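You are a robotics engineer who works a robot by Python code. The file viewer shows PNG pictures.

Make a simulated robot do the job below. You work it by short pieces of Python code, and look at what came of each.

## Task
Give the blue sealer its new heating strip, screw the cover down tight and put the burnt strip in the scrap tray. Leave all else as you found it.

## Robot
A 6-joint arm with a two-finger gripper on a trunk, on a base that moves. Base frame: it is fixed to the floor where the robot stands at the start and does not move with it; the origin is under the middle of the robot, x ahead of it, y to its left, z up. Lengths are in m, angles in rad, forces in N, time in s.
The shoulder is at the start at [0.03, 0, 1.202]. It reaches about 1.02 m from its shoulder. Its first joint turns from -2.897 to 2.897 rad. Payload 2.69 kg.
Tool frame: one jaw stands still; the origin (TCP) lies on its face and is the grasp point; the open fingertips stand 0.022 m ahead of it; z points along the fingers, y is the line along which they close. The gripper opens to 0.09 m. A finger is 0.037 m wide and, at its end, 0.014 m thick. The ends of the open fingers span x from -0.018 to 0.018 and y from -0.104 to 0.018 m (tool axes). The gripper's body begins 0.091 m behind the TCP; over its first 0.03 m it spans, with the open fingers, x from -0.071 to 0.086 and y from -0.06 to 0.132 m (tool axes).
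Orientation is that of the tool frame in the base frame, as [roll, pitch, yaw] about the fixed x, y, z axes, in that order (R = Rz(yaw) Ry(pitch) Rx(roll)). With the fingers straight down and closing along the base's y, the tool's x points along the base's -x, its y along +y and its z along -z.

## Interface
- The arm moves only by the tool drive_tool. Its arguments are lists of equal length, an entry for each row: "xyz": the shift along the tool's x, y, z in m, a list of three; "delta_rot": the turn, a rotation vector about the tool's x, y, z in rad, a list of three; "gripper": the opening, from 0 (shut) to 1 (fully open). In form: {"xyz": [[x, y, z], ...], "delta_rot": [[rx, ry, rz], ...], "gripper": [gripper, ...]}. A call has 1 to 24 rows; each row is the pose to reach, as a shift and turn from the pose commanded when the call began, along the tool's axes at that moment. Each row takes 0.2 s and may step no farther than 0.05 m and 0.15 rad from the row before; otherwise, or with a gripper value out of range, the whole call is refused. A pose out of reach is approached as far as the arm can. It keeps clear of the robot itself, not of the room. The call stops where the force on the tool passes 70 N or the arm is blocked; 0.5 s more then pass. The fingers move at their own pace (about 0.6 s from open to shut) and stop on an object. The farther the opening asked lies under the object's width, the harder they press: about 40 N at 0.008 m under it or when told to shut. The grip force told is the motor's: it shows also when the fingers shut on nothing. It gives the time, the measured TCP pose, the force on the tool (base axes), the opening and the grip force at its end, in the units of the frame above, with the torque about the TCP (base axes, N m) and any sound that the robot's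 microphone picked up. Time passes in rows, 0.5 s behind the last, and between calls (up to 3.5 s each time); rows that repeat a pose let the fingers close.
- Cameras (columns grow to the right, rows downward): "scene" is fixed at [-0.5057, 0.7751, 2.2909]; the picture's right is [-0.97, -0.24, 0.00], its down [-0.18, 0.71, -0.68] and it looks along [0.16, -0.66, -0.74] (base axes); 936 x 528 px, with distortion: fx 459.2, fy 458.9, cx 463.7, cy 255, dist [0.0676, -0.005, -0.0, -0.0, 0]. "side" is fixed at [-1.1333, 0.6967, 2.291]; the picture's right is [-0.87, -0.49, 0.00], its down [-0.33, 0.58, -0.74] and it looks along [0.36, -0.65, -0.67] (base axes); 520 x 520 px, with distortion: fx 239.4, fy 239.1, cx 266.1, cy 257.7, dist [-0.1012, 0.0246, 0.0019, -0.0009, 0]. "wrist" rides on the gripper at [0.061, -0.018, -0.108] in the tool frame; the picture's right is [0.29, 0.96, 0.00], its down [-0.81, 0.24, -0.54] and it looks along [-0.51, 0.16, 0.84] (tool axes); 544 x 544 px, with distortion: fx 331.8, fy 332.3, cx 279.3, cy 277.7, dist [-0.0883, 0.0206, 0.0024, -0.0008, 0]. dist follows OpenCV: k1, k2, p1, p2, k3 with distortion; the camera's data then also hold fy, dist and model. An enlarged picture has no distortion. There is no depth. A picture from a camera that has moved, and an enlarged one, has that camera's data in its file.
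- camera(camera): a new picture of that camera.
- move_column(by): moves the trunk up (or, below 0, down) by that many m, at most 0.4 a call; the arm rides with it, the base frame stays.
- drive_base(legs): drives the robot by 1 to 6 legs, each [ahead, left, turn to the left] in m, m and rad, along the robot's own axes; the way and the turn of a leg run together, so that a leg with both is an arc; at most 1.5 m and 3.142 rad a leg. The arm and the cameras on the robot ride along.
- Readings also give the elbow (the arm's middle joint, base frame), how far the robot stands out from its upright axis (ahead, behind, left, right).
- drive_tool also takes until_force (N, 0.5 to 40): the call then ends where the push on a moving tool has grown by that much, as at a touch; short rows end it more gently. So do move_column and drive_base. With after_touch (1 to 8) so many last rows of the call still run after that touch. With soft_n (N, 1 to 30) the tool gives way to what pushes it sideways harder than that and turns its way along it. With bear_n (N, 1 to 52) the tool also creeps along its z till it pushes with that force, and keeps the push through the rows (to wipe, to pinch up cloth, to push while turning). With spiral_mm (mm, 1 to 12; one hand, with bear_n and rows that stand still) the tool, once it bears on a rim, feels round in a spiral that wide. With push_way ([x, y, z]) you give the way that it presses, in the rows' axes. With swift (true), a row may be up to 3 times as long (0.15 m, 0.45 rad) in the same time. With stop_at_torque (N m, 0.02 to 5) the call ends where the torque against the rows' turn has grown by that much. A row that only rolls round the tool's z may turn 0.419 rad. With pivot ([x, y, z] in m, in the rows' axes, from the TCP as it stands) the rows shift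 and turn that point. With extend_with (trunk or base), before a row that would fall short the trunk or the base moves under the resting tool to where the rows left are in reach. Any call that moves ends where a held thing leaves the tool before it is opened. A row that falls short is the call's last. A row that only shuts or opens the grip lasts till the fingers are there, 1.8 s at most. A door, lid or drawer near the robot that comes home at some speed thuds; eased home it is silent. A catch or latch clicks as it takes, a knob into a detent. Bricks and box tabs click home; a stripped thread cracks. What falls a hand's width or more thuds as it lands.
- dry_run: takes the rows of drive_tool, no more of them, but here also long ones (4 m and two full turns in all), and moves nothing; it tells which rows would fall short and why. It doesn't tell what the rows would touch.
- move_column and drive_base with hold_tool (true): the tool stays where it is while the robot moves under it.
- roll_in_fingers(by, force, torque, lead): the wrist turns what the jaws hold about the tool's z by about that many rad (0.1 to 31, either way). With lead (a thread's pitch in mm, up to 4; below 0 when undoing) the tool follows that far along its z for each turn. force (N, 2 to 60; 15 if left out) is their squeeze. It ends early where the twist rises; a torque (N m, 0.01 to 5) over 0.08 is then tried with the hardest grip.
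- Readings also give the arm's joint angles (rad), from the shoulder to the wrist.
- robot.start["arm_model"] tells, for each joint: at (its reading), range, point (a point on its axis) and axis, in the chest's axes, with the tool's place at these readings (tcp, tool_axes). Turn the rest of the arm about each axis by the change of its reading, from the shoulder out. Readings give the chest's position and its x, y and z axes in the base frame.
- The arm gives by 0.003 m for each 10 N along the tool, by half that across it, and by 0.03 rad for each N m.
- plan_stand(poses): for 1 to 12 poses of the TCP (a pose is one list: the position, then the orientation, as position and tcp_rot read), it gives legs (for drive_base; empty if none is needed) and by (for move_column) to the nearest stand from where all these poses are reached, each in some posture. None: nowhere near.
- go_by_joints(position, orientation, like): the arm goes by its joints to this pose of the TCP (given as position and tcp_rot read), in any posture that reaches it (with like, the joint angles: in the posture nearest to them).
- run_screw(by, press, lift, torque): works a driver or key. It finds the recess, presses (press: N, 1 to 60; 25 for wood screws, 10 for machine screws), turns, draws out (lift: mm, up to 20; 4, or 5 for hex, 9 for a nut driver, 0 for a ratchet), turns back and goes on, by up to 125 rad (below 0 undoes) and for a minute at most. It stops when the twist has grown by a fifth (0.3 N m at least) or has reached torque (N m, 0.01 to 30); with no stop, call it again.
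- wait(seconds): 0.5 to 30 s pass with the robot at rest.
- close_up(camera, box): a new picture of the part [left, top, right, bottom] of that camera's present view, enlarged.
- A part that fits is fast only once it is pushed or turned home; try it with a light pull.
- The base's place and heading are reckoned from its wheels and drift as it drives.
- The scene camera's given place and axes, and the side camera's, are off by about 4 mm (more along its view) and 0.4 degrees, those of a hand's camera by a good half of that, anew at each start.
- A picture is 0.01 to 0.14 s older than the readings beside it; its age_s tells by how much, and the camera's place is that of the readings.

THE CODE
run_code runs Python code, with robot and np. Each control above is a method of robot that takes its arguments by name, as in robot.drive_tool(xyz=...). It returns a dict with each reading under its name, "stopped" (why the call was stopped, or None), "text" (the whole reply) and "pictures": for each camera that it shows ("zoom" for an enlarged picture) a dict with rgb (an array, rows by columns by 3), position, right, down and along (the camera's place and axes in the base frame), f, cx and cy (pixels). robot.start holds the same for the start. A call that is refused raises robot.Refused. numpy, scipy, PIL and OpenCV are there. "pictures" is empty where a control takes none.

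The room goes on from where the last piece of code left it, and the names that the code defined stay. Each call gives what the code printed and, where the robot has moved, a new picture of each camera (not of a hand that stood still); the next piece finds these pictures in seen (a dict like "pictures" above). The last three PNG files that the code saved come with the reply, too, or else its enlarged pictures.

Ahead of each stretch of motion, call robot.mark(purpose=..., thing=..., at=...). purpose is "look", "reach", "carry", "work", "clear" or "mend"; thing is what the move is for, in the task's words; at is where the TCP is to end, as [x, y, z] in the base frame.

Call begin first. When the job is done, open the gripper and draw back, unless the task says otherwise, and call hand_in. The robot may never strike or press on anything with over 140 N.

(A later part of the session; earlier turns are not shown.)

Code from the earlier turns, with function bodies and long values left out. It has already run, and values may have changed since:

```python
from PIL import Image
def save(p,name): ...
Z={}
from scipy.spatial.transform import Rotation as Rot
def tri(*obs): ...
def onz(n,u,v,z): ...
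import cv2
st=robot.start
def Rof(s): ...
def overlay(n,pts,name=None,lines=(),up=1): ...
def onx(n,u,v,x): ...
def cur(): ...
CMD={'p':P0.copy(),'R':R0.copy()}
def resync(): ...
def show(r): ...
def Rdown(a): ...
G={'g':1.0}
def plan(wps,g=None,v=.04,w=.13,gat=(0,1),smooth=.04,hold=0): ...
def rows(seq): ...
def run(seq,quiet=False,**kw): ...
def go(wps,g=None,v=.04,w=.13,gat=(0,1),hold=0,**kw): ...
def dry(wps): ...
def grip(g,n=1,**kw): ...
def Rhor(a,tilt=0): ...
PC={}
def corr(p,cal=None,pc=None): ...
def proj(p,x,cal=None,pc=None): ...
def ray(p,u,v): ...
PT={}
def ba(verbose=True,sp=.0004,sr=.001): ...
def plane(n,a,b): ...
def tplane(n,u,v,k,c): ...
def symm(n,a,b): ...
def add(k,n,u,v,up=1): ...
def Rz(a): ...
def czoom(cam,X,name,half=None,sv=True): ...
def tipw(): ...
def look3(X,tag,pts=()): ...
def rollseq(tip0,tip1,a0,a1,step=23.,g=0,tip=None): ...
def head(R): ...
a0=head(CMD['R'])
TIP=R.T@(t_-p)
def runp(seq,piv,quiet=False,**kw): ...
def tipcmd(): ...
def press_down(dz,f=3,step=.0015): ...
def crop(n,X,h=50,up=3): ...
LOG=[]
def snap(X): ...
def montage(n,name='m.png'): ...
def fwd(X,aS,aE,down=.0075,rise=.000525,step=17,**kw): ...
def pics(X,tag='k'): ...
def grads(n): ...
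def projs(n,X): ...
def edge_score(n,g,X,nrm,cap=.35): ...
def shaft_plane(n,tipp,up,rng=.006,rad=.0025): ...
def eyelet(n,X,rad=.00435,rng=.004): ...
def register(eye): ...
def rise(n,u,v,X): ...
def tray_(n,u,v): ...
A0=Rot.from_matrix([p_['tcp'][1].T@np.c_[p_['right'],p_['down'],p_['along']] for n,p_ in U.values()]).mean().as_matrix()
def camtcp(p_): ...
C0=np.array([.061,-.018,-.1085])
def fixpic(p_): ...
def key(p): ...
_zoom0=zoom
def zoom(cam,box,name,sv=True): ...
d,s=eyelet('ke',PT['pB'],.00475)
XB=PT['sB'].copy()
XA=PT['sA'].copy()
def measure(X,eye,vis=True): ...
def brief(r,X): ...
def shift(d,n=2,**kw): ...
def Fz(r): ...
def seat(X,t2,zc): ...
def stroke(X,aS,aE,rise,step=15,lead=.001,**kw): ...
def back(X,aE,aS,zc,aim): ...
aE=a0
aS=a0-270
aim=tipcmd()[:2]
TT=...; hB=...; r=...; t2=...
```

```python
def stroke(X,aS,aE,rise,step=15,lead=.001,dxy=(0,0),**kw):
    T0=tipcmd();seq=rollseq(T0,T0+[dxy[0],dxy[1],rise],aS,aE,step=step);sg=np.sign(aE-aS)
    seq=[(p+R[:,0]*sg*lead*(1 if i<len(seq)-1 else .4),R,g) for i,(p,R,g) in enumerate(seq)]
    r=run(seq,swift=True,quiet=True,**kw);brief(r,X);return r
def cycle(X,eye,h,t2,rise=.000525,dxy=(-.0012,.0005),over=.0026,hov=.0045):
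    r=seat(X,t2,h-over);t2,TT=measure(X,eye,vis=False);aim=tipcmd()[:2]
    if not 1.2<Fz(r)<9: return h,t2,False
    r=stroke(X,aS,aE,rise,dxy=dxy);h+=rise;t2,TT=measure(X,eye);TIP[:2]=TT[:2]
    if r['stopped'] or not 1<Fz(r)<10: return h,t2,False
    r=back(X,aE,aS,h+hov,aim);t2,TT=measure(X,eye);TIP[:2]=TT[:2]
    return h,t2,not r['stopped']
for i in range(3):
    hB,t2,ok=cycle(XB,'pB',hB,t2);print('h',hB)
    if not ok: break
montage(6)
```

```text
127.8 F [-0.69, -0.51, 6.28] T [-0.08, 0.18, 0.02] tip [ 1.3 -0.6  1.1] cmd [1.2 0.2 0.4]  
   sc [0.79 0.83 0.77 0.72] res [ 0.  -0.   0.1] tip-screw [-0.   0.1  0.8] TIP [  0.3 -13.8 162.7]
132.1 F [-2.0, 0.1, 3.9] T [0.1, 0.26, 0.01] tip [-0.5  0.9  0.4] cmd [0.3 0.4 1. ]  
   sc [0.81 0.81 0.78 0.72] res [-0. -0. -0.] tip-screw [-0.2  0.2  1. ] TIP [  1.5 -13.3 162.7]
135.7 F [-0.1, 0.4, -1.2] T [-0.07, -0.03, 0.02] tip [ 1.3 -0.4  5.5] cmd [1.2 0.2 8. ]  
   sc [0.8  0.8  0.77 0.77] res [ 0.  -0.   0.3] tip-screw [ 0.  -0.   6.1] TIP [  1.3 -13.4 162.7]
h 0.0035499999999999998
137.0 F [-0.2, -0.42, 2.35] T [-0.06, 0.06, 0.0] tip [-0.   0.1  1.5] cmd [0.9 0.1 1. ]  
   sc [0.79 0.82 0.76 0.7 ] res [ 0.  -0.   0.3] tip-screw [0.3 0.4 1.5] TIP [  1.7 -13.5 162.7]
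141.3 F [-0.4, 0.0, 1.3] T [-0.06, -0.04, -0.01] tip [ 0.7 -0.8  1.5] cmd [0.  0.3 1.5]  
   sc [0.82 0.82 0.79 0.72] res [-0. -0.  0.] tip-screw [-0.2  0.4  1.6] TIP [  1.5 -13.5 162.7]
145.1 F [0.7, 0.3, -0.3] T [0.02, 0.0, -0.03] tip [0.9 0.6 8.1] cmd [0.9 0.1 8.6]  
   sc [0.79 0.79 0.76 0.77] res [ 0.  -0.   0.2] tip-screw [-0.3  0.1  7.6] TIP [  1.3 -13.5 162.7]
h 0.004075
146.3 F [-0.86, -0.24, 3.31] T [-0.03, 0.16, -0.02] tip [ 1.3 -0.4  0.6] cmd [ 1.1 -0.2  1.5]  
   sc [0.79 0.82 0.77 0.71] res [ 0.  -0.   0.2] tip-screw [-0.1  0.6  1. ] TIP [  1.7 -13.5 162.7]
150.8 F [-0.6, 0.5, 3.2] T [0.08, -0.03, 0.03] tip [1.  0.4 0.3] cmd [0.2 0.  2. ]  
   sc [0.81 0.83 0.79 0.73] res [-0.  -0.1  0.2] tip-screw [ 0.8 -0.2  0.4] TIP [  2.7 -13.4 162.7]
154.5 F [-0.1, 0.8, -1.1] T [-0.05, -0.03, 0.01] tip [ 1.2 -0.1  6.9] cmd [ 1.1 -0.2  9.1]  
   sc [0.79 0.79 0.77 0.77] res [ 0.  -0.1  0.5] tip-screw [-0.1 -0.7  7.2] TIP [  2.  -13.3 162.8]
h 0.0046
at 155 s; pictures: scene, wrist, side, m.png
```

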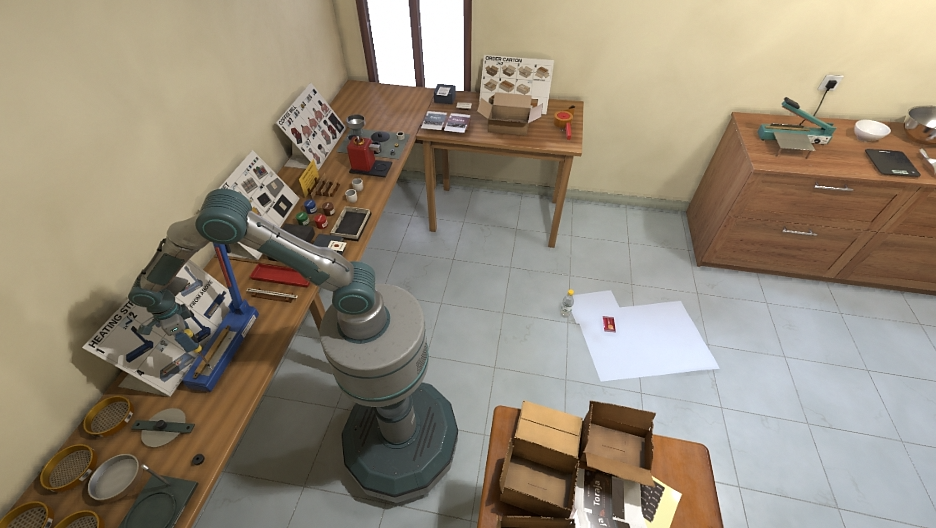

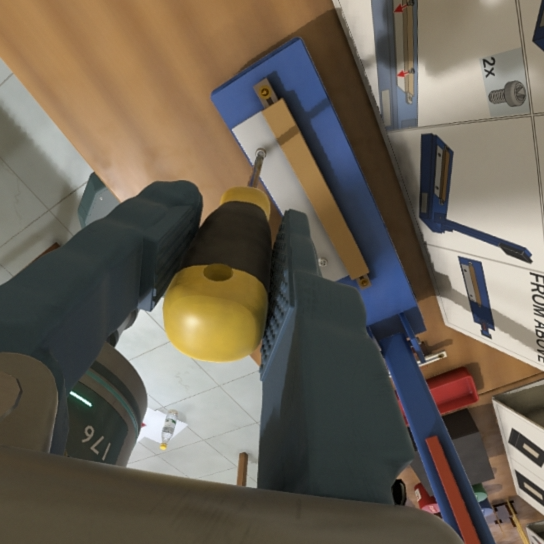

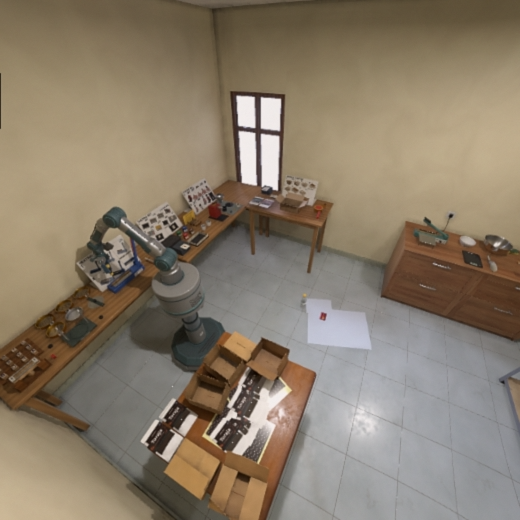

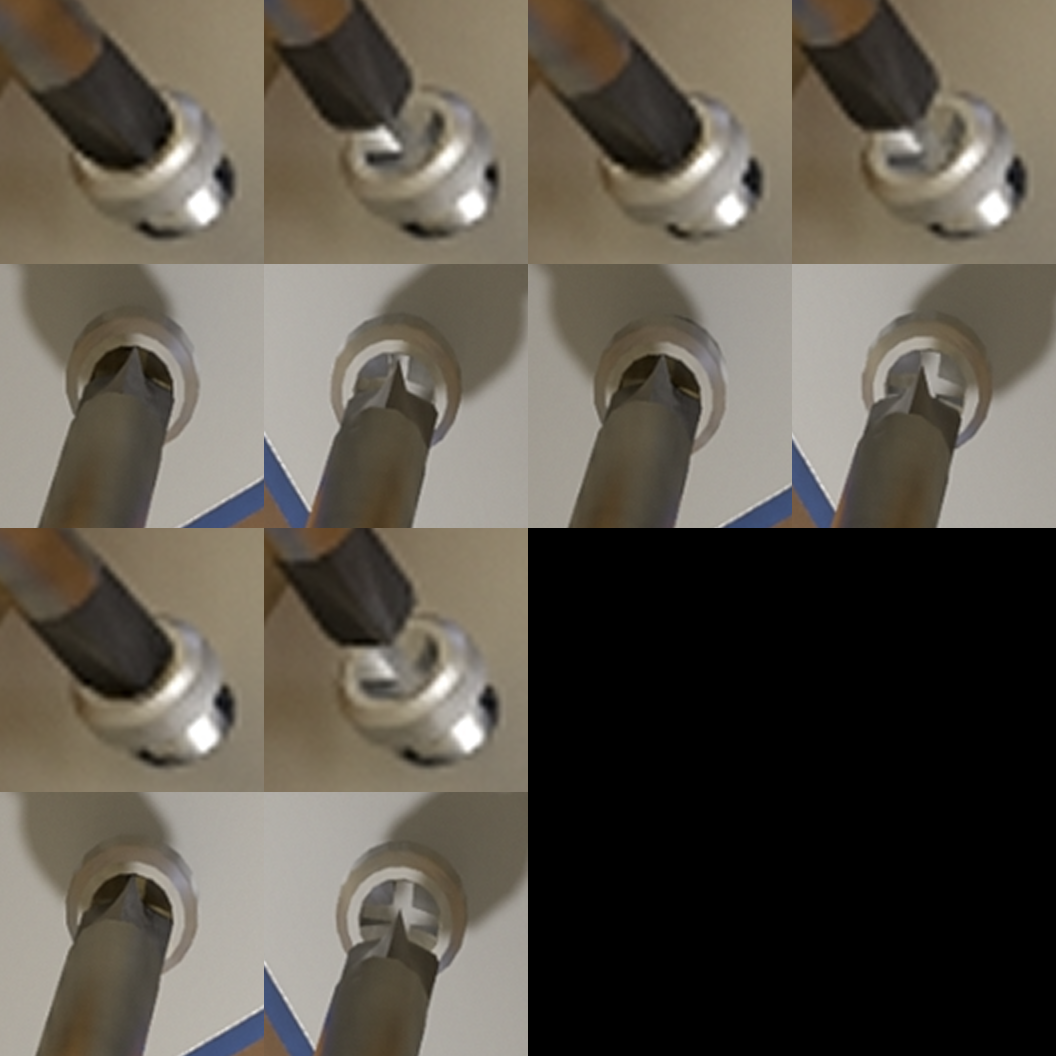

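```python
def headfit(n,X,rng=(-.001,.009)):
    # silhouette of the head: lower rim (3.2 mm under its top) on the near side, and both flanks
    g=grads(n);o,A=corr(n);v=(o-X);v[2]=0;v/=np.linalg.norm(v);s=np.cross([0,0,1],v)
    th=np.linspace(-1.5,1.5,31);ring=.004*(np.cos(th)[:,None]*v+np.sin(th)[:,None]*s)+[0,0,-.0034]
    uv=projs(n,X+ring);tg=np.gradient(uv,axis=0);tg/=np.linalg.norm(tg,axis=1)[:,None];nrm=np.array([-tg[:,1],tg[:,0]])
    hs=np.arange(*rng,.00005);es=np.arange(-.002,.002,.0001)
    D=hs[:,None,None]*np.array([0,0,1.])+es[None,:,None]*s
    sc=edge_score(n,g,X+D[:,:,None,:]+ring,nrm,1.).mean(-1);i,j=np.unravel_index(sc.argmax(),sc.shape);return round(hs[i]*1000,2),round(es[j]*1000,1),round(sc.max(),2)
ref=crop('t1sc',XB+np.array([0,0,.005]),33+10,4)[40:,40:]
def tm(im,tpl):
    r_=cv2.matchTemplate(cv2.copyMakeBorder(im,0,40,0,40,cv2.BORDER_REPLICATE),tpl,cv2.TM_CCOEFF_NORMED);_,m,_,l=cv2.minMaxLoc(r_);return l,round(m,2)
tpl=ref[165:255,110:250]
e=(proj('ks',XB+[0,0,.001])-proj('ks',XB))*4;print(e)
for L in LOG[-11:]:
    l,m=tm(L[:264],tpl);d=np.array(l)-(110,165);print(l,m,'h',round(d@e/(e@e),2))
czoom('side',XB,'kd',half=8);czoom('scene',XB,'ks');zoom('wrist',[215,120,305,210],'kw')
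```

```text
[-5.5463 -7.0613]
(93, 145) 0.66 h 2.92
(92, 146) 0.69 h 2.9
(89, 152) 0.59 h 2.58
(86, 147) 0.56 h 3.23
(88, 144) 0.64 h 3.35
(78, 142) 0.51 h 4.22
(87, 140) 0.59 h 3.77
(78, 147) 0.54 h 3.78
(80, 142) 0.61 h 4.08
(79, 141) 0.52 h 4.23
(82, 137) 0.61 h 4.38
at 155 s; pictures: kd.png, ks.png, kw.png
```

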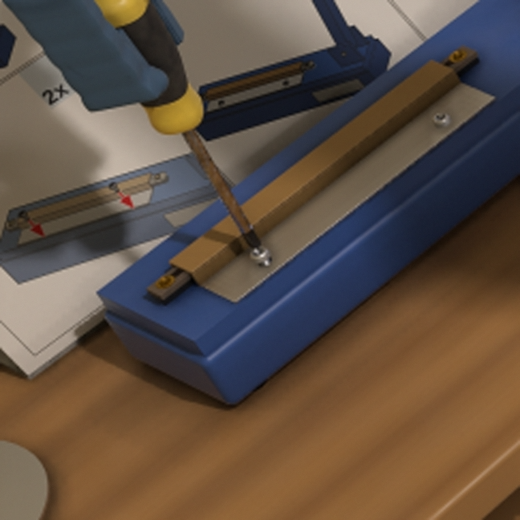

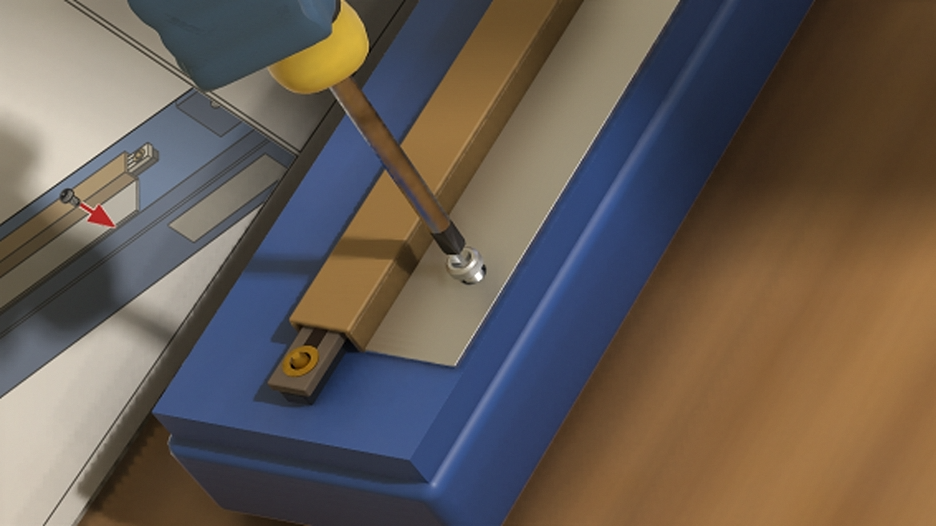

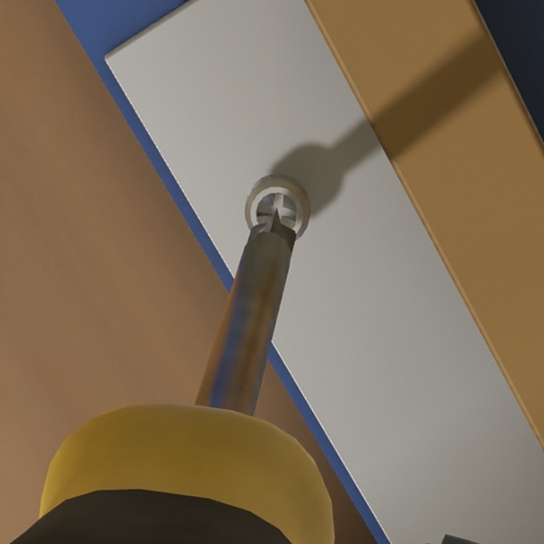

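```python
tpl=LOG[-1][140:215,70:225].copy()
def hrel(L):
    l,m=tm(L[:264],tpl);d=np.array(l)-(70,140);return round(d@e/(e@e),2),round((d[0]*e[1]-d[1]*e[0])/np.linalg.norm(e)/17.6,2),m
print([hrel(L) for L in LOG[-11:]])
hB=.0044
for i in range(2):
    hB,t2,ok=cycle(XB,'pB',hB,t2,rise=.0005);print('h',hB,hrel(LOG[-2]),hrel(LOG[-1]))
    if not ok: break
montage(4)
```

```text
[(np.float64(-1.32), np.float64(-0.12), 0.89), (np.float64(-1.41), np.float64(-0.09), 0.9), (np.float64(-1.41), np.float64(-0.09), 0.75), (np.float64(-0.85), np.float64(-0.09), 0.79), (np.float64(-0.85), np.float64(-0.09), 0.95), (np.float64(-0.02), np.float64(0.08), 0.82), (np.float64(-0.43), np.float64(-0.19), 0.97), (np.float64(-0.46), np.float64(0.26), 0.81), (np.float64(-0.13), np.float64(0.19), 0.98), (np.float64(-0.02), np.float64(0.08), 0.82), (np.float64(0.0), np.float64(0.0), 1.0)]
155.9 F [-0.34, 0.76, 3.76] T [0.05, 0.17, 0.01] tip [1.5 0.7 1. ] cmd [0.8 0.  1.8]  
   sc [0.8  0.82 0.75 0.72] res [ 0.  -0.   0.4] tip-screw [-0.1  0.6  1.2] TIP [  2.1 -13.3 162.7]
160.2 F [-0.1, -0.8, 1.4] T [-0.13, -0.01, -0.01] tip [0.7 0.2 0.2] cmd [-0.1  0.3  2.3]  
   sc [0.81 0.82 0.8  0.72] res [-0. -0.  0.] tip-screw [-0.2  0.4  1.3] TIP [  2.  -13.3 162.7]
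163.8 F [0.1, -0.8, -0.8] T [-0.01, 0.0, 0.02] tip [ 1.2 -1.1  6.7] cmd [0.8 0.  9.4]  
   sc [0.79 0.79 0.77 0.79] res [ 0.  -0.   0.2] tip-screw [-0.1  0.   7.1] TIP [  2.3 -13.3 162.7]
h 0.0049 (np.float64(-0.46), np.float64(0.26), 0.81) (np.float64(-0.44), np.float64(0.18), 0.97)
165.1 F [-0.08, -1.05, 1.26] T [-0.02, 0.03, 0.01] tip [1.6 0.2 0.6] cmd [1.  0.1 2.3]  
   sc [0.79 0.82 0.76 0.74] res [ 0.  -0.   0.2] tip-screw [ 0.1 -0.   1.4] TIP [  2.3 -13.3 162.7]
169.4 F [-0.3, 0.5, -0.2] T [-0.16, -0.06, -0.04] tip [0.7 0.6 0.2] cmd [0.1 0.4 2.8]  
   sc [0.81 0.81 0.79 0.72] res [-0.  -0.1  0.3] tip-screw [0.1 0.3 1. ] TIP [  3.  -13.3 162.8]
h 0.0054 (np.float64(-0.44), np.float64(0.18), 0.97) (np.float64(-0.53), np.float64(0.21), 0.81)
at 169 s; pictures: scene, wrist, side, m.png
```

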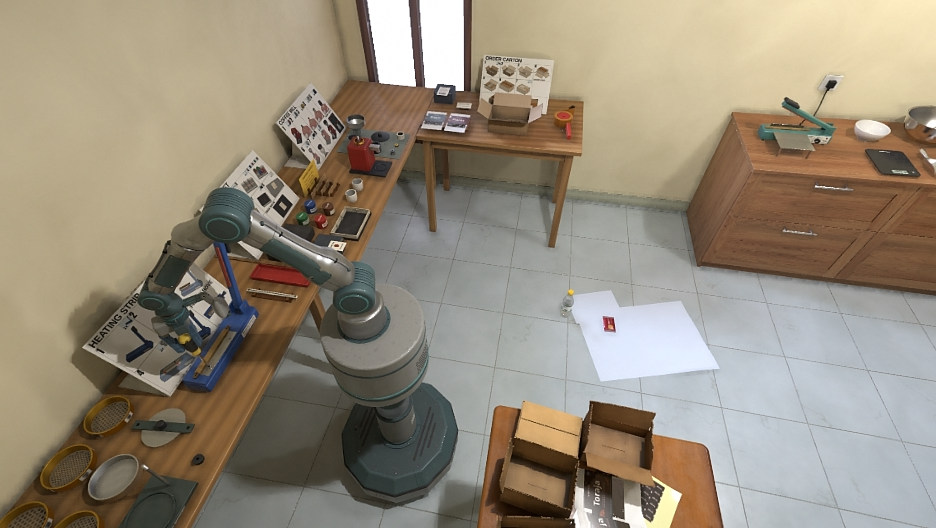

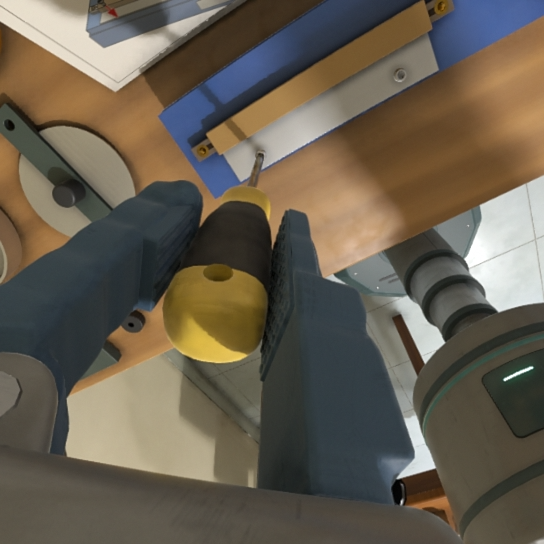

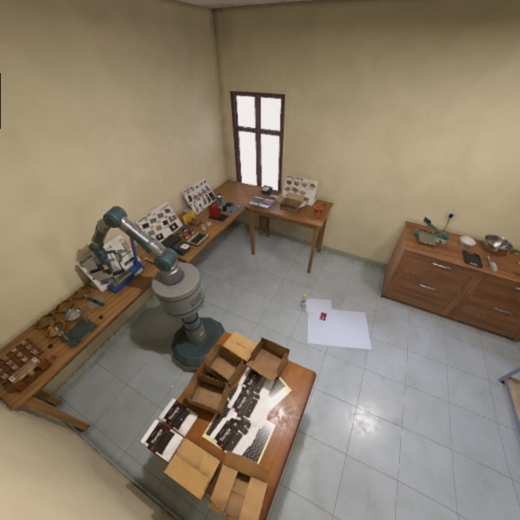

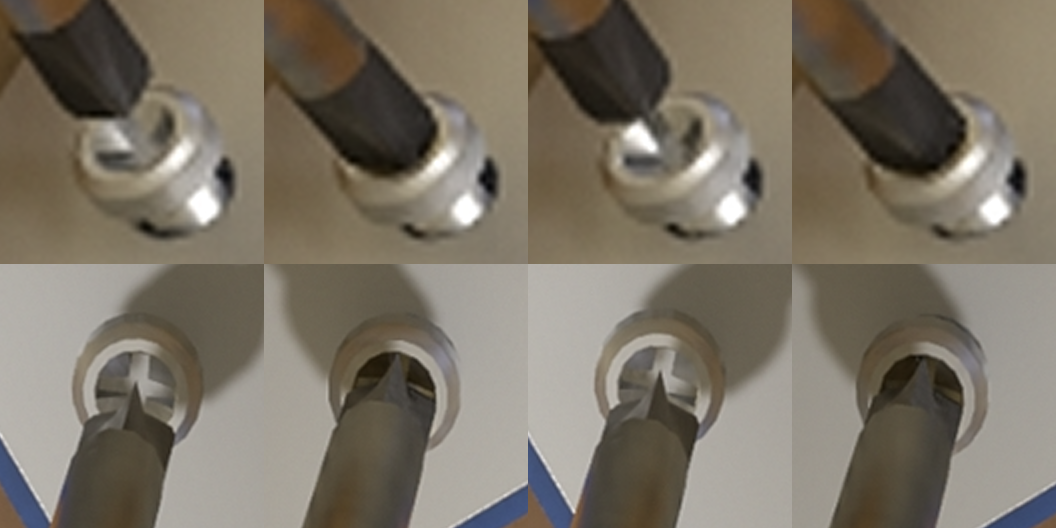

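```python
p,R=Z['v2']['tcp'];HS=[]
for a,b in [((525,262),(222,210)),((535,390),(215,290)),((645,205),(318,192)),((495,183),(226,161)),((655,290),(322,262)),((632,335),(300,280)),((545,135),(275,142))]:
    x,e_=tri(('h4',*a),('h3',*b));q=R.T@(x-p);HS.append(q);d=q[:2]-TIP[:2];print(q,e_,'r',np.linalg.norm(d).round(3),'ang',np.degrees(np.arctan2(d[1],d[0])).round())
u=PT['pB']-PT['pA'];u[2]=0;u/=np.linalg.norm(u);nrm_=np.array([u[1],-u[0],0]);print(u,nrm_,np.linalg.norm(PT['pB']-PT['pA']))
def onpl(n,a,b,off):
    o,d=ray(n,a,b);return o+d*((PT['pA']+off*nrm_-o)@nrm_)/(d@nrm_)
for nm,(a,b),off in [('top',(352,28),.014),('top2',(381,24),-.014),('red lo',(402,176),0),('red hi',(365,54),0)]:
    x=onpl('b',a,b,off);d=(x-XA)[:2];print(nm,x,np.linalg.norm(d).round(3),np.degrees(np.arctan2(d[1],d[0])).round())
im=[cv2.resize(Z[n]['rgb'][v-45:v+45,u_-45:u_+45],None,fx=5,fy=5,interpolation=cv2.INTER_CUBIC) for n,u_,v in [('t1a',450,275),('t2a',124,492)]]
def ortho(n,X,half=.007,px=400,ax=((0,-1,0),(-1,0,0))):
    s=np.linspace(-half,half,px);Xs=np.array(X)+s[None,:,None]*np.array(ax[0])+s[:,None,None]*np.array(ax[1]);uv=projs(n,Xs).astype(np.float32)
    return cv2.remap(Z[n]['rgb'],uv[...,0],uv[...,1],cv2.INTER_CUBIC)
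Image.fromarray(np.hstack([ortho('t1a',XA),ortho('t2a',XA),ortho('t3wr',XB+[0,0,.0015])])).save('m.png')
```

```text
[-0.0388  0.115  -0.1644] [0.0002, 0.0002] r 0.135 ang 108.0
[-0.0711  0.1181 -0.12  ] [0.0005, 0.0005] r 0.151 ang 119.0
[ 0.0018  0.1389 -0.145 ] [0.0023, 0.0023] r 0.152 ang 90.0
[-0.0121  0.0915 -0.173 ] [0.0002, 0.0002] r 0.106 ang 98.0
[-0.0135  0.1278 -0.088 ] [0.0009, 0.0009] r 0.142 ang 97.0
[-0.0315  0.1267 -0.0871] [0.0006, 0.0006] r 0.144 ang 104.0
[ 0.0168  0.093  -0.1607] [0.0005, 0.0005] r 0.107 ang 83.0
[-0.0623  0.9981  0.    ] [0.9981 0.0623 0.    ] 0.19583955847122242
top [ 0.5918 -0.102   1.1749] 0.19 -74.0
top2 [ 0.5646 -0.1154  1.1747] 0.197 -83.0
red lo [ 0.5745 -0.0492  0.9852] 0.134 -75.0
red hi [ 0.5769 -0.0885  1.151 ] 0.173 -78.0
at 169 s; pictures: m.png
```

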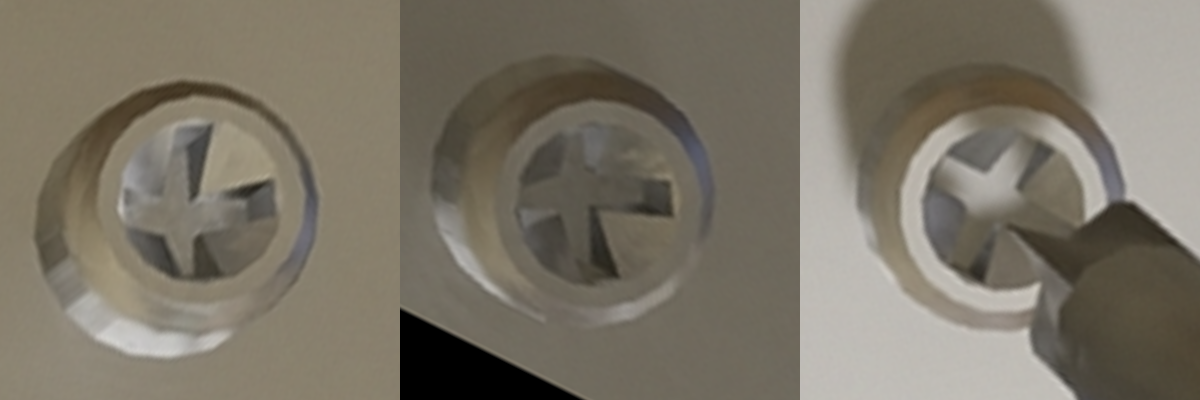

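```python
robot.mark(purpose='carry',thing='screwdriver',at=(XA+[0,0,.005]-Rdown(78)@TIP).tolist())
T0=tipcmd();T1=T0+[0,0,.011];TA=XA+[.001,0,.0055]
seq=[(T0+[0,0,.004]-CMD['R']@TIP,CMD['R'],0),(T1-CMD['R']@TIP,CMD['R'],0)]+rollseq(T1,TA+[0,0,.004],aE+360,78,step=19)+[(TA-Rdown(78)@TIP,Rdown(78),0)]
r=run(seq,swift=True);brief(r,XA)
aSB,aEB=aS,aE;aS,aE=78,348
t2,TT=measure(XA,'pA');TIP[:2]=TT[:2];montage(1);save(Z['ks'],'ks.png');czoom('scene',XB,'kb')
```

```text
t 173.3 pos [0.5524 0.074  1.0306] rot [ 3.136 -0.001  1.36 ] F [-0.2, -0.8, -0.2] T [0.0, 0.01, -0.01] w 0.0316 gf 39.7 q [-0.141  0.55   0.     1.871  0.002  0.712  1.92 ] stopped None
   joints allow a turn about the tool's z of : [1.047, -4.887]
  err [-0.0005 -0.0008 -0.002 ] [-0.0002 -0.0057 -0.0014]
173.3 F [-0.2, -0.8, -0.2] T [0.0, 0.01, -0.01] tip [ 1.4 -0.8  3.4] cmd [1.  0.  5.5]  
   sc [0.84 0.86 0.64 0.55] res [ 0.  -0.1  0.4] tip-screw [ 0.7 -1.   4. ] TIP [  2.3 -13.2 162.7]
at 173 s; pictures: scene, wrist, side, m.png, ks.png, kb.png
```

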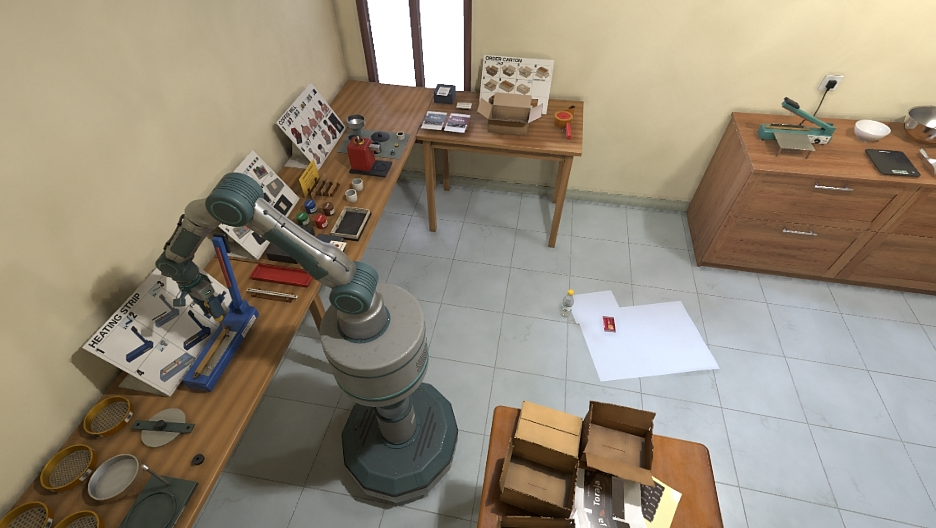

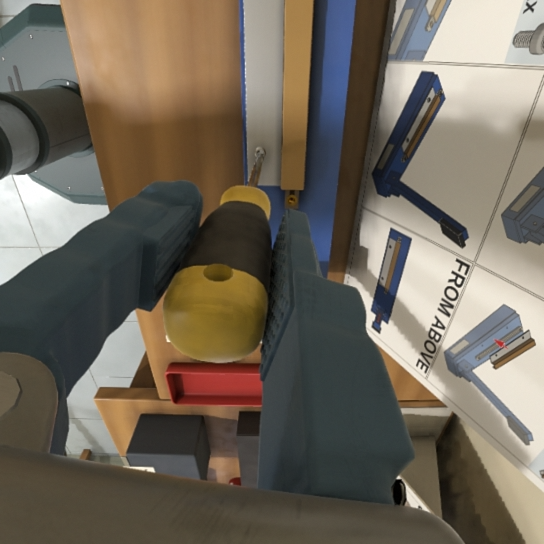

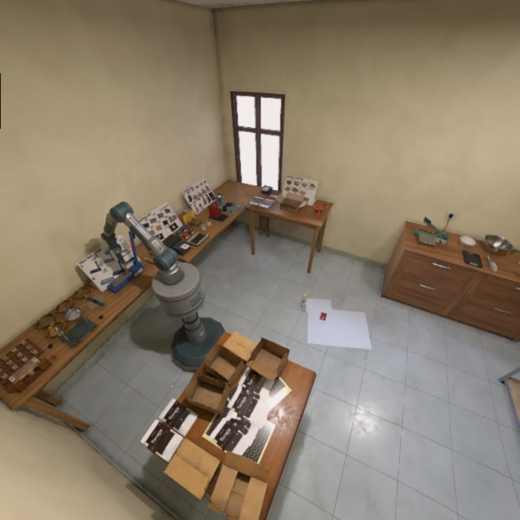

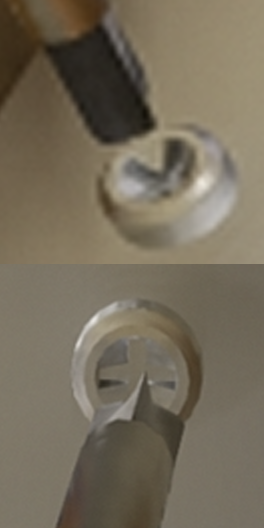

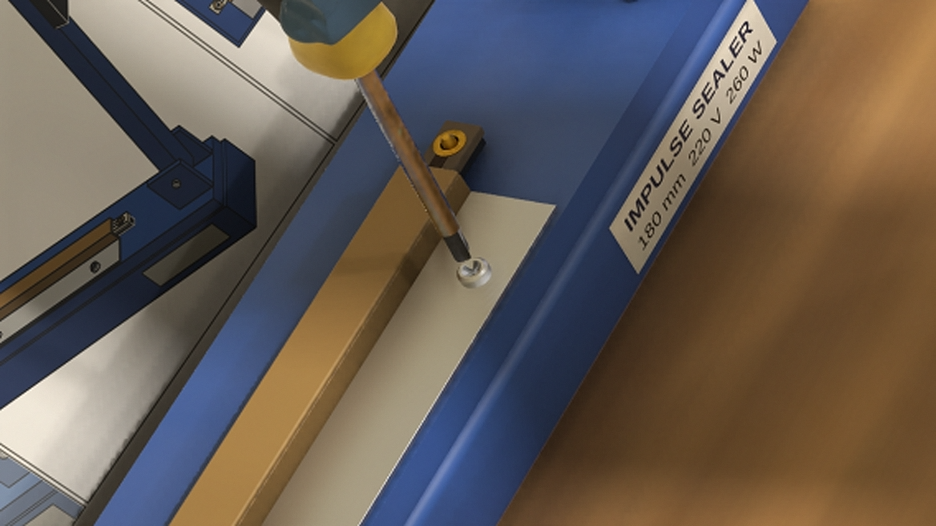

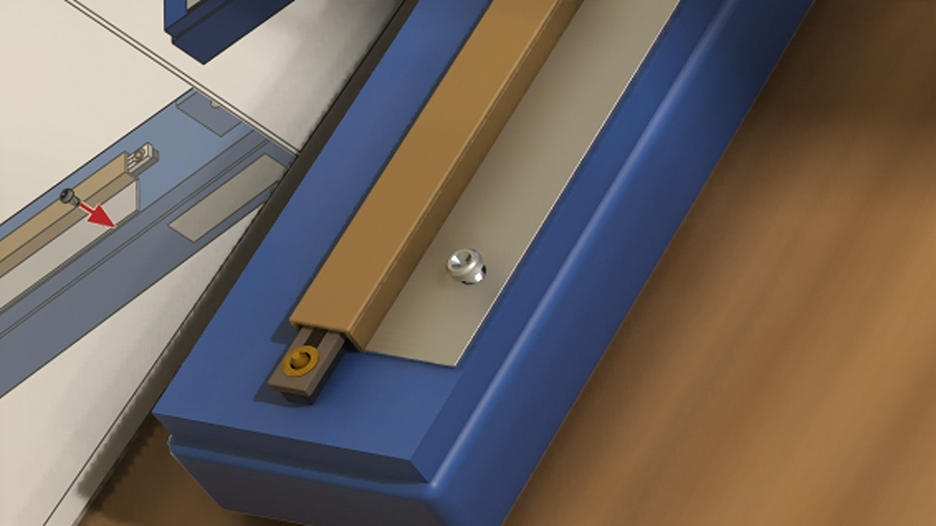

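```python
robot.mark(purpose='work',thing='cover screw (undo)',at=cur()[0].tolist())
tplA=LOG[-1][170:250,95:240].copy();eA=(proj('ks',XA+[0,0,.001])-proj('ks',XA))*4
def hA_(L):
    l,m=tm(L[:264],tplA);d=np.array(l)-(95,170);return round(float(d@eA/(eA@eA)),2),round(float(d[0]*eA[1]-d[1]*eA[0])/float(np.linalg.norm(eA))/17.6,2),m
r=seat(XA,t2,-.005);t2,TT=measure(XA,'pA');aim=tipcmd()[:2]
if 8<Fz(r)<17:
    r=stroke(XA,78,108,.00005,step=5,lead=.0005);t2,TT=measure(XA,'pA')
montage(3)
```

```text
175.0 F [-0.41, -0.44, 10.54] T [0.0, 0.25, 0.08] tip [-0.   0.8 -2.5] cmd [ 0.3  0.3 -5. ]  
   sc [0.84 0.86 0.63 0.56] res [-0.  0. -0.] tip-screw [-0.  -0.  -2.2] TIP [  2.6 -13.2 162.7]
176.8 F [0.2, -0.8, 10.3] T [-0.09, 0.07, 0.01] tip [ 1.3  0.7 -1.6] cmd [ 0.2  0.5 -4.9]  
   sc [0.31 0.82 0.67 0.62] res [ 0.  -0.1  0.3] tip-screw [ 0.4 -0.3 -2.2] TIP [  1.9 -12.7 162.7]
at 177 s; pictures: scene, wrist, side, m.png
```

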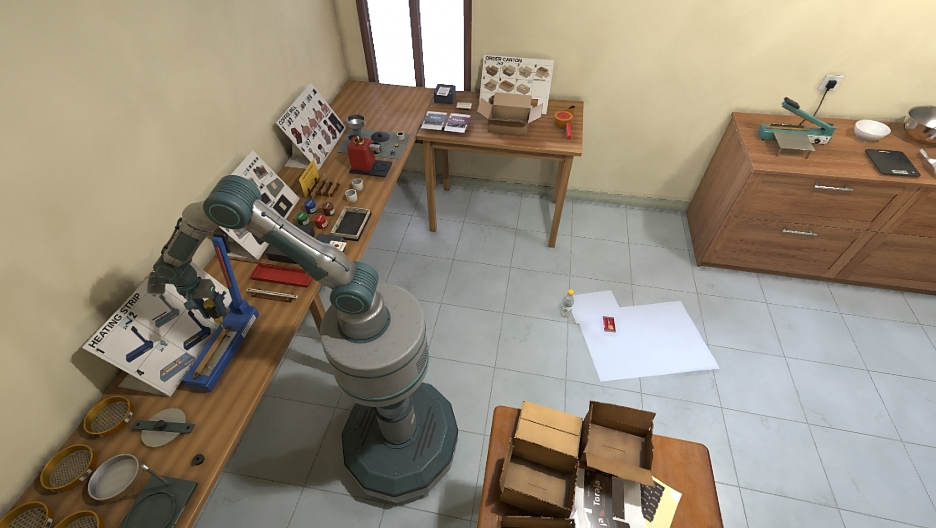

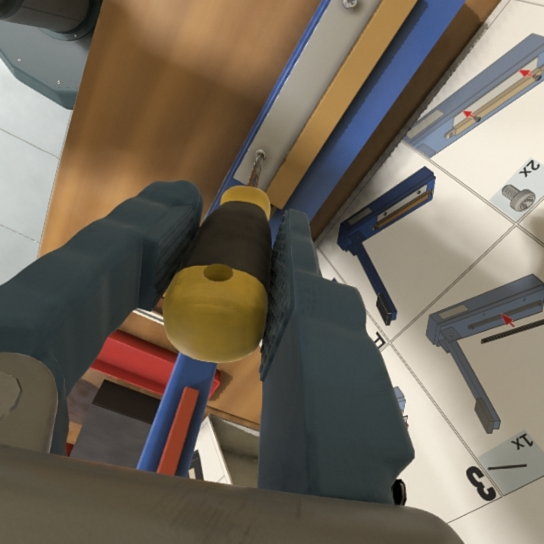

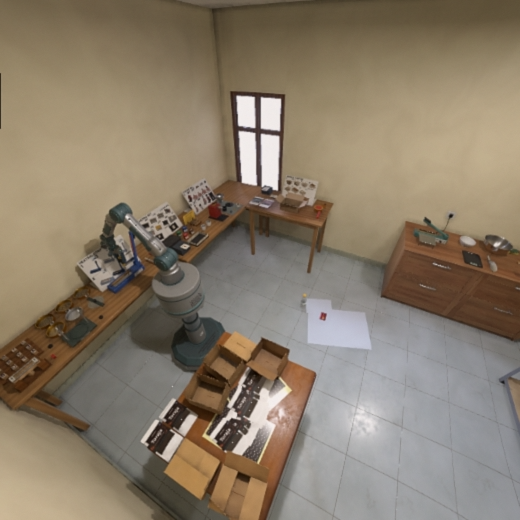

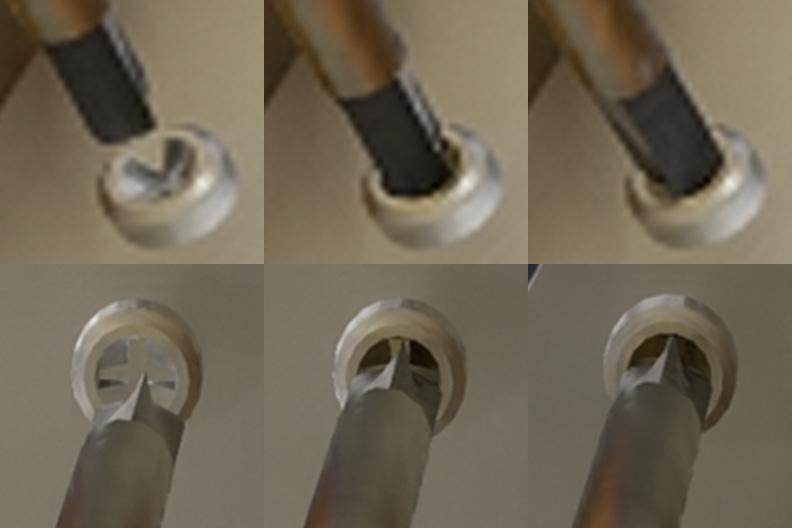

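```python
r=stroke(XA,108,348,.0025,dxy=(-.0005,.0003));t2,TT=measure(XA,'pA');TIP[:2]=TT[:2];hA=.0005
ok=not r['stopped'] and 1<Fz(r)<10
if ok:
    r=back(XA,aE,aS,hA+.0045,aim);t2,TT=measure(XA,'pA');TIP[:2]=TT[:2];print('h',hA_(LOG[-1]))
    for i in range(5):
        hA,t2,ok=cycle(XA,'pA',hA,t2,rise=.0005,dxy=(-.0005,.0003),over=.003);print('h',hA,hA_(LOG[-1]))
        if not ok: break
montage(4)
```

```text
180.6 F [-1.6, -1.4, 6.9] T [-0.08, 0.29, 0.03] tip [-1.6  1.1 -2.9] cmd [ 0.1  0.7 -2.4]  
   sc [0.79 0.66 0.66 0.6 ] res [-0.   0.1 -0.9] tip-screw [ 0.4 -0.2 -2.3] TIP [  4.1 -12.8 162.7]
184.3 F [-0.5, -0.6, -0.7] T [0.03, -0.03, 0.0] tip [ 0.8 -0.   2. ] cmd [0.3 0.3 5. ]  
   sc [0.85 0.84 0.64 0.57] res [ 0.  -0.   0.1] tip-screw [-0.7 -1.3  2.7] TIP [  3.5 -12.9 162.7]
h (0.6, -0.06, 0.91)
185.7 F [-0.3, -0.36, 5.58] T [-0.01, 0.13, 0.03] tip [-0.1  0.3 -1.6] cmd [ 0.7  1.1 -2.5]  
   sc [0.84 0.84 0.65 0.58] res [-0.   0.  -0.2] tip-screw [-0.1  0.2 -1.6] TIP [  3.3 -12.9 162.7]
190.1 F [-1.5, -1.0, 4.9] T [-0.08, 0.31, 0.01] tip [ 0.5  0.6 -1.9] cmd [ 0.6  1.3 -2. ]  
   sc [0.79 0.67 0.66 0.6 ] res [ 0.   0.1 -0.3] tip-screw [ 0.1 -0.1 -1.3] TIP [  5.3 -12.5 162.7]
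193.9 F [-0.5, -0.3, -0.9] T [-0.02, -0.02, 0.01] tip [1.  0.5 3.2] cmd [0.7 1.1 5.5]  
   sc [0.85 0.84 0.66 0.54] res [ 0.  -0.1  0.6] tip-screw [-0.3 -0.4  3.8] TIP [  4.5 -12.6 162.7]
h 0.001 (1.17, -0.05, 0.88)
195.1 F [0.01, -0.34, 3.99] T [-0.08, -0.03, 0.0] tip [ 0.3  0.2 -1.8] cmd [ 0.7  0.6 -2. ]  
   sc [0.85 0.83 0.63 0.56] res [-0.   0.  -0.1] tip-screw [-0.   0.1 -1.6] TIP [  4.3 -12.6 162.7]
199.3 F [-1.7, -0.9, 5.1] T [-0.1, 0.29, 0.0] tip [-2.1  0.4  0.5] cmd [ 0.6  0.9 -1.5]  
   sc [0.79 0.66 0.64 0.59] res [ 0.   0.1 -0.3] tip-screw [ 0.1  0.  -0.5] TIP [  6.4 -12.2 162.7]
202.9 F [-0.3, 1.3, -0.4] T [-0.01, -0.03, 0.0] tip [-0.4 -0.5  2.5] cmd [0.7 0.6 6. ]  
   sc [0.85 0.84 0.63 0.57] res [ 0.  -0.   0.3] tip-screw [-1.1 -0.6  3.2] TIP [  5.6 -12.3 162.7]
h 0.0015 (1.83, -0.06, 0.87)
204.4 F [-0.45, -0.7, 6.16] T [-0.01, 0.21, 0.01] tip [ 1.4  0.1 -1.8] cmd [ 1.6  0.5 -1.5]  
   sc [0.85 0.84 0.64 0.55] res [-0.   0.  -0.3] tip-screw [ 0.1 -0.  -1.3] TIP [  5.6 -12.3 162.7]
208.7 F [-1.4, 0.5, 6.3] T [0.06, 0.19, 0.03] tip [ 0.4 -1.1 -0.7] cmd [ 1.5  0.7 -1. ]  
   sc [0.79 0.72 0.62 0.58] res [-0.   0.  -0.5] tip-screw [-0.3  0.2 -0.2] TIP [  5.3 -12.3 162.7]
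212.3 F [0.3, 0.2, -1.1] T [0.03, -0.02, 0.01] tip [ 1.9 -0.9  4.1] cmd [1.6 0.5 6.5]  
   sc [0.85 0.88 0.65 0.57] res [ 0.  -0.2  1.3] tip-screw [ 1.  -0.6  4. ] TIP [  5.2 -12.3 162.7]
h 0.002 (2.4, -0.05, 0.84)
213.8 F [0.02, -0.61, 6.77] T [-0.04, 0.16, 0.02] tip [ 1.2  1.  -2. ] cmd [ 0.5  1.  -1. ]  
   sc [0.85 0.85 0.65 0.57] res [-0.   0.  -0.2] tip-screw [-0.   0.1 -0.8] TIP [  5.2 -12.4 162.7]
218.1 F [-1.2, -0.6, 4.9] T [0.0, 0.13, 0.03] tip [-1.2 -0.3  1.1] cmd [ 0.4  1.3 -0.5]  
   sc [0.79 0.67 0.65 0.57] res [ 0.   0.1 -0.4] tip-screw [-0.   0.1  0.9] TIP [  6.5 -11.9 162.7]
222.5 F [-0.5, 0.6, -0.8] T [-0.02, 0.02, 0.03] tip [-0.1  1.7  4.4] cmd [0.5 1.  7. ]  
   sc [0.85 0.85 0.64 0.55] res [ 0.  -0.   0.3] tip-screw [-1.4  1.   4.8] TIP [  5.4 -12.1 162.7]
h 0.0025 (3.0, 0.09, 0.85)
224.0 F [-0.48, -0.54, 5.85] T [-0.01, 0.16, 0.02] tip [ 0.3  0.2 -1. ] cmd [ 1.4 -0.9 -0.5]  
   sc [0.85 0.87 0.64 0.55] res [-0.  0. -0.] tip-screw [ 0.   0.1 -0.4] TIP [  6.2 -12.1 162.7]
228.2 F [-1.8, 0.3, 5.8] T [0.1, 0.13, 0.02] tip [-1.6  0.1  0.6] cmd [ 1.3 -0.7 -0. ]  
   sc [0.77 0.69 0.65 0.58] res [-0.   0.  -0.4] tip-screw [0.  0.1 1.3] TIP [  6.3 -12.1 162.7]
231.9 F [0.1, 0.1, -0.5] T [-0.03, 0.04, -0.01] tip [ 0.9 -1.   4.9] cmd [ 1.4 -0.9  7.5]  
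   sc [0.85 0.86 0.69 0.59] res [ 0.  -0.1  0.5] tip-screw [-0.7 -2.3  5.9] TIP [  5.2 -12.1 162.7]
h 0.003 (3.73, 0.12, 0.77)
at 232 s; pictures: scene, wrist, side, m.png
```

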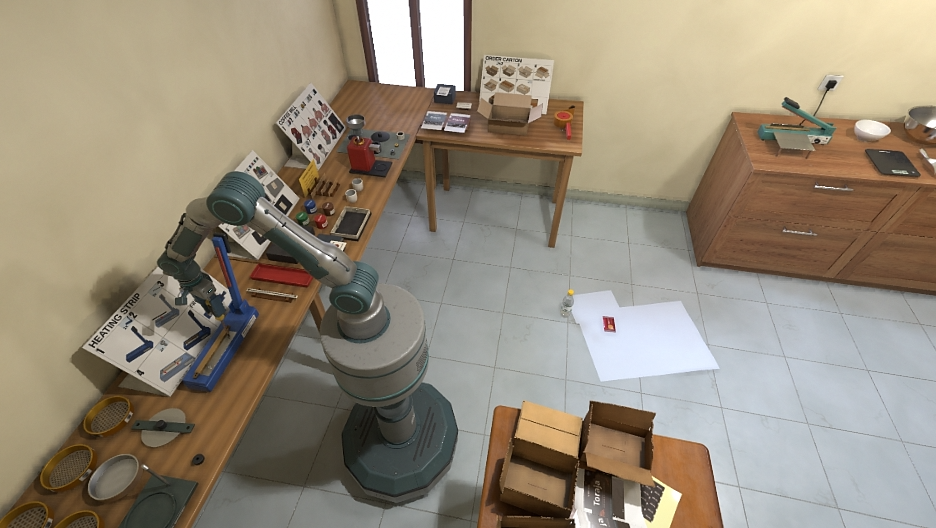

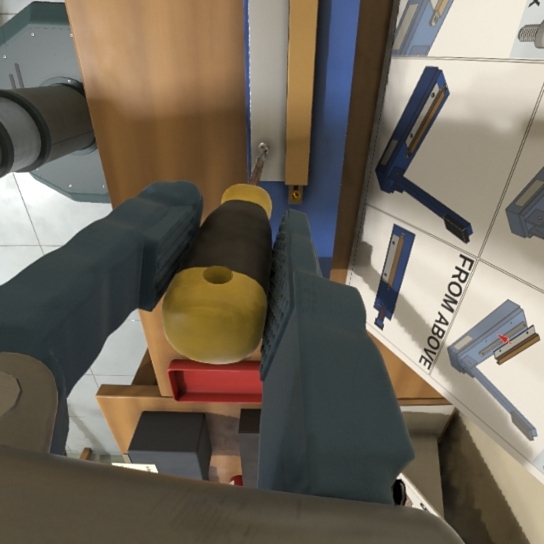

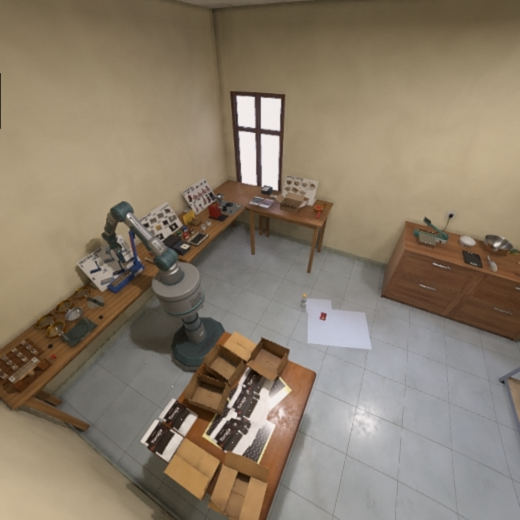

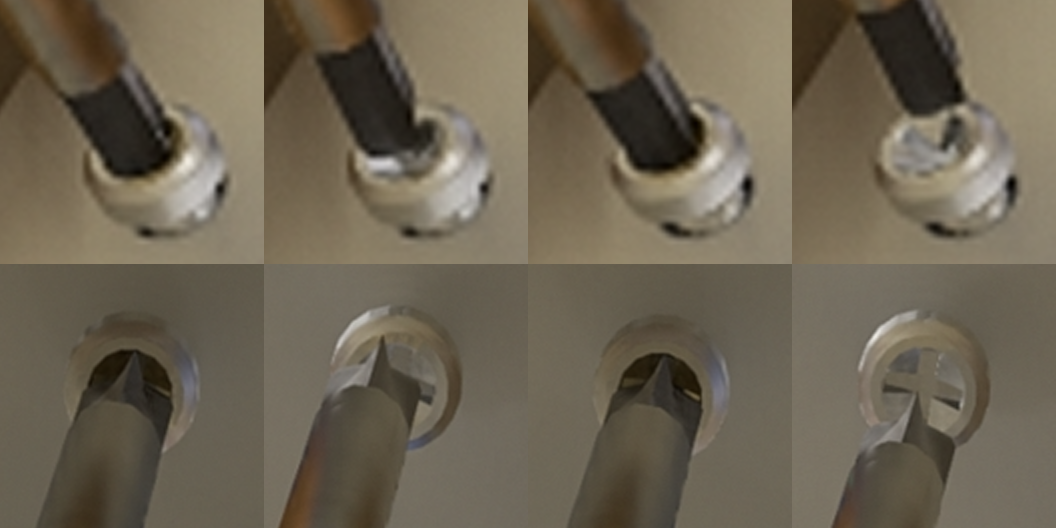

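```python
hA=.0036
hA,t2,ok=cycle(XA,'pA',hA,t2,rise=.0005,dxy=(-.0015,.0002),over=.0028,hov=.005);print('h',hA,hA_(LOG[-1]))
if ok:
    r=seat(XA,t2,.0012);t2,TT=measure(XA,'pA');aim=tipcmd()[:2];print(hA_(LOG[-1]))
    if 1<Fz(r)<9:
        r=stroke(XA,aS,aE,.0001,dxy=(-.0015,.0002));t2,TT=measure(XA,'pA');TIP[:2]=TT[:2];print(hA_(LOG[-1]))
montage(4)
```

```text
233.3 F [-0.6, -0.8, 2.78] T [-0.04, 0.04, 0.01] tip [-0.   0.3 -0.3] cmd [1.9 0.3 0.8]  
   sc [0.85 0.85 0.65 0.56] res [ 0.  -0.   0.1] tip-screw [-0.1  0.1  0.5] TIP [  5.3 -12.2 162.7]
237.6 F [-1.9, -0.4, 8.4] T [0.09, 0.2, 0.01] tip [-0.1  0.9  0.3] cmd [0.8 0.4 1.3]  
   sc [0.79 0.66 0.64 0.59] res [-0.   0.1 -1. ] tip-screw [0.4 0.1 0.4] TIP [  7.  -11.7 162.7]
241.2 F [0.7, -0.7, -0.9] T [-0.02, 0.0, 0.02] tip [1.6 0.4 5.6] cmd [1.9 0.3 9.1]  
   sc [0.85 0.85 0.66 0.59] res [ 0.  -0.1  0.8] tip-screw [ 0.2 -1.9  6. ] TIP [  6.2 -11.9 162.7]
h 0.0040999999999999995 (4.07, 0.08, 0.79)
242.7 F [-0.26, -0.67, 5.26] T [-0.05, 0.07, 0.02] tip [-0.3  1.   1.8] cmd [1.4 1.5 1.2]  
   sc [0.84 0.86 0.66 0.58] res [-0.   0.  -0.2] tip-screw [-0.5  0.5  1.5] TIP [  5.9 -12.  162.7]
(3.35, 0.66, 0.67)
247.1 F [-1.1, -1.4, 4.4] T [-0.17, 0.11, -0.03] tip [-1.4  2.3  0.2] cmd [0.3 1.6 1.3]  
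   sc [0.8  0.64 0.65 0.59] res [-0.   0.1 -0.8] tip-screw [0.3 0.3 0.6] TIP [  8.4 -11.4 162.7]
(3.85, 0.83, 0.63)
at 247 s; pictures: scene, wrist, side, m.png
```

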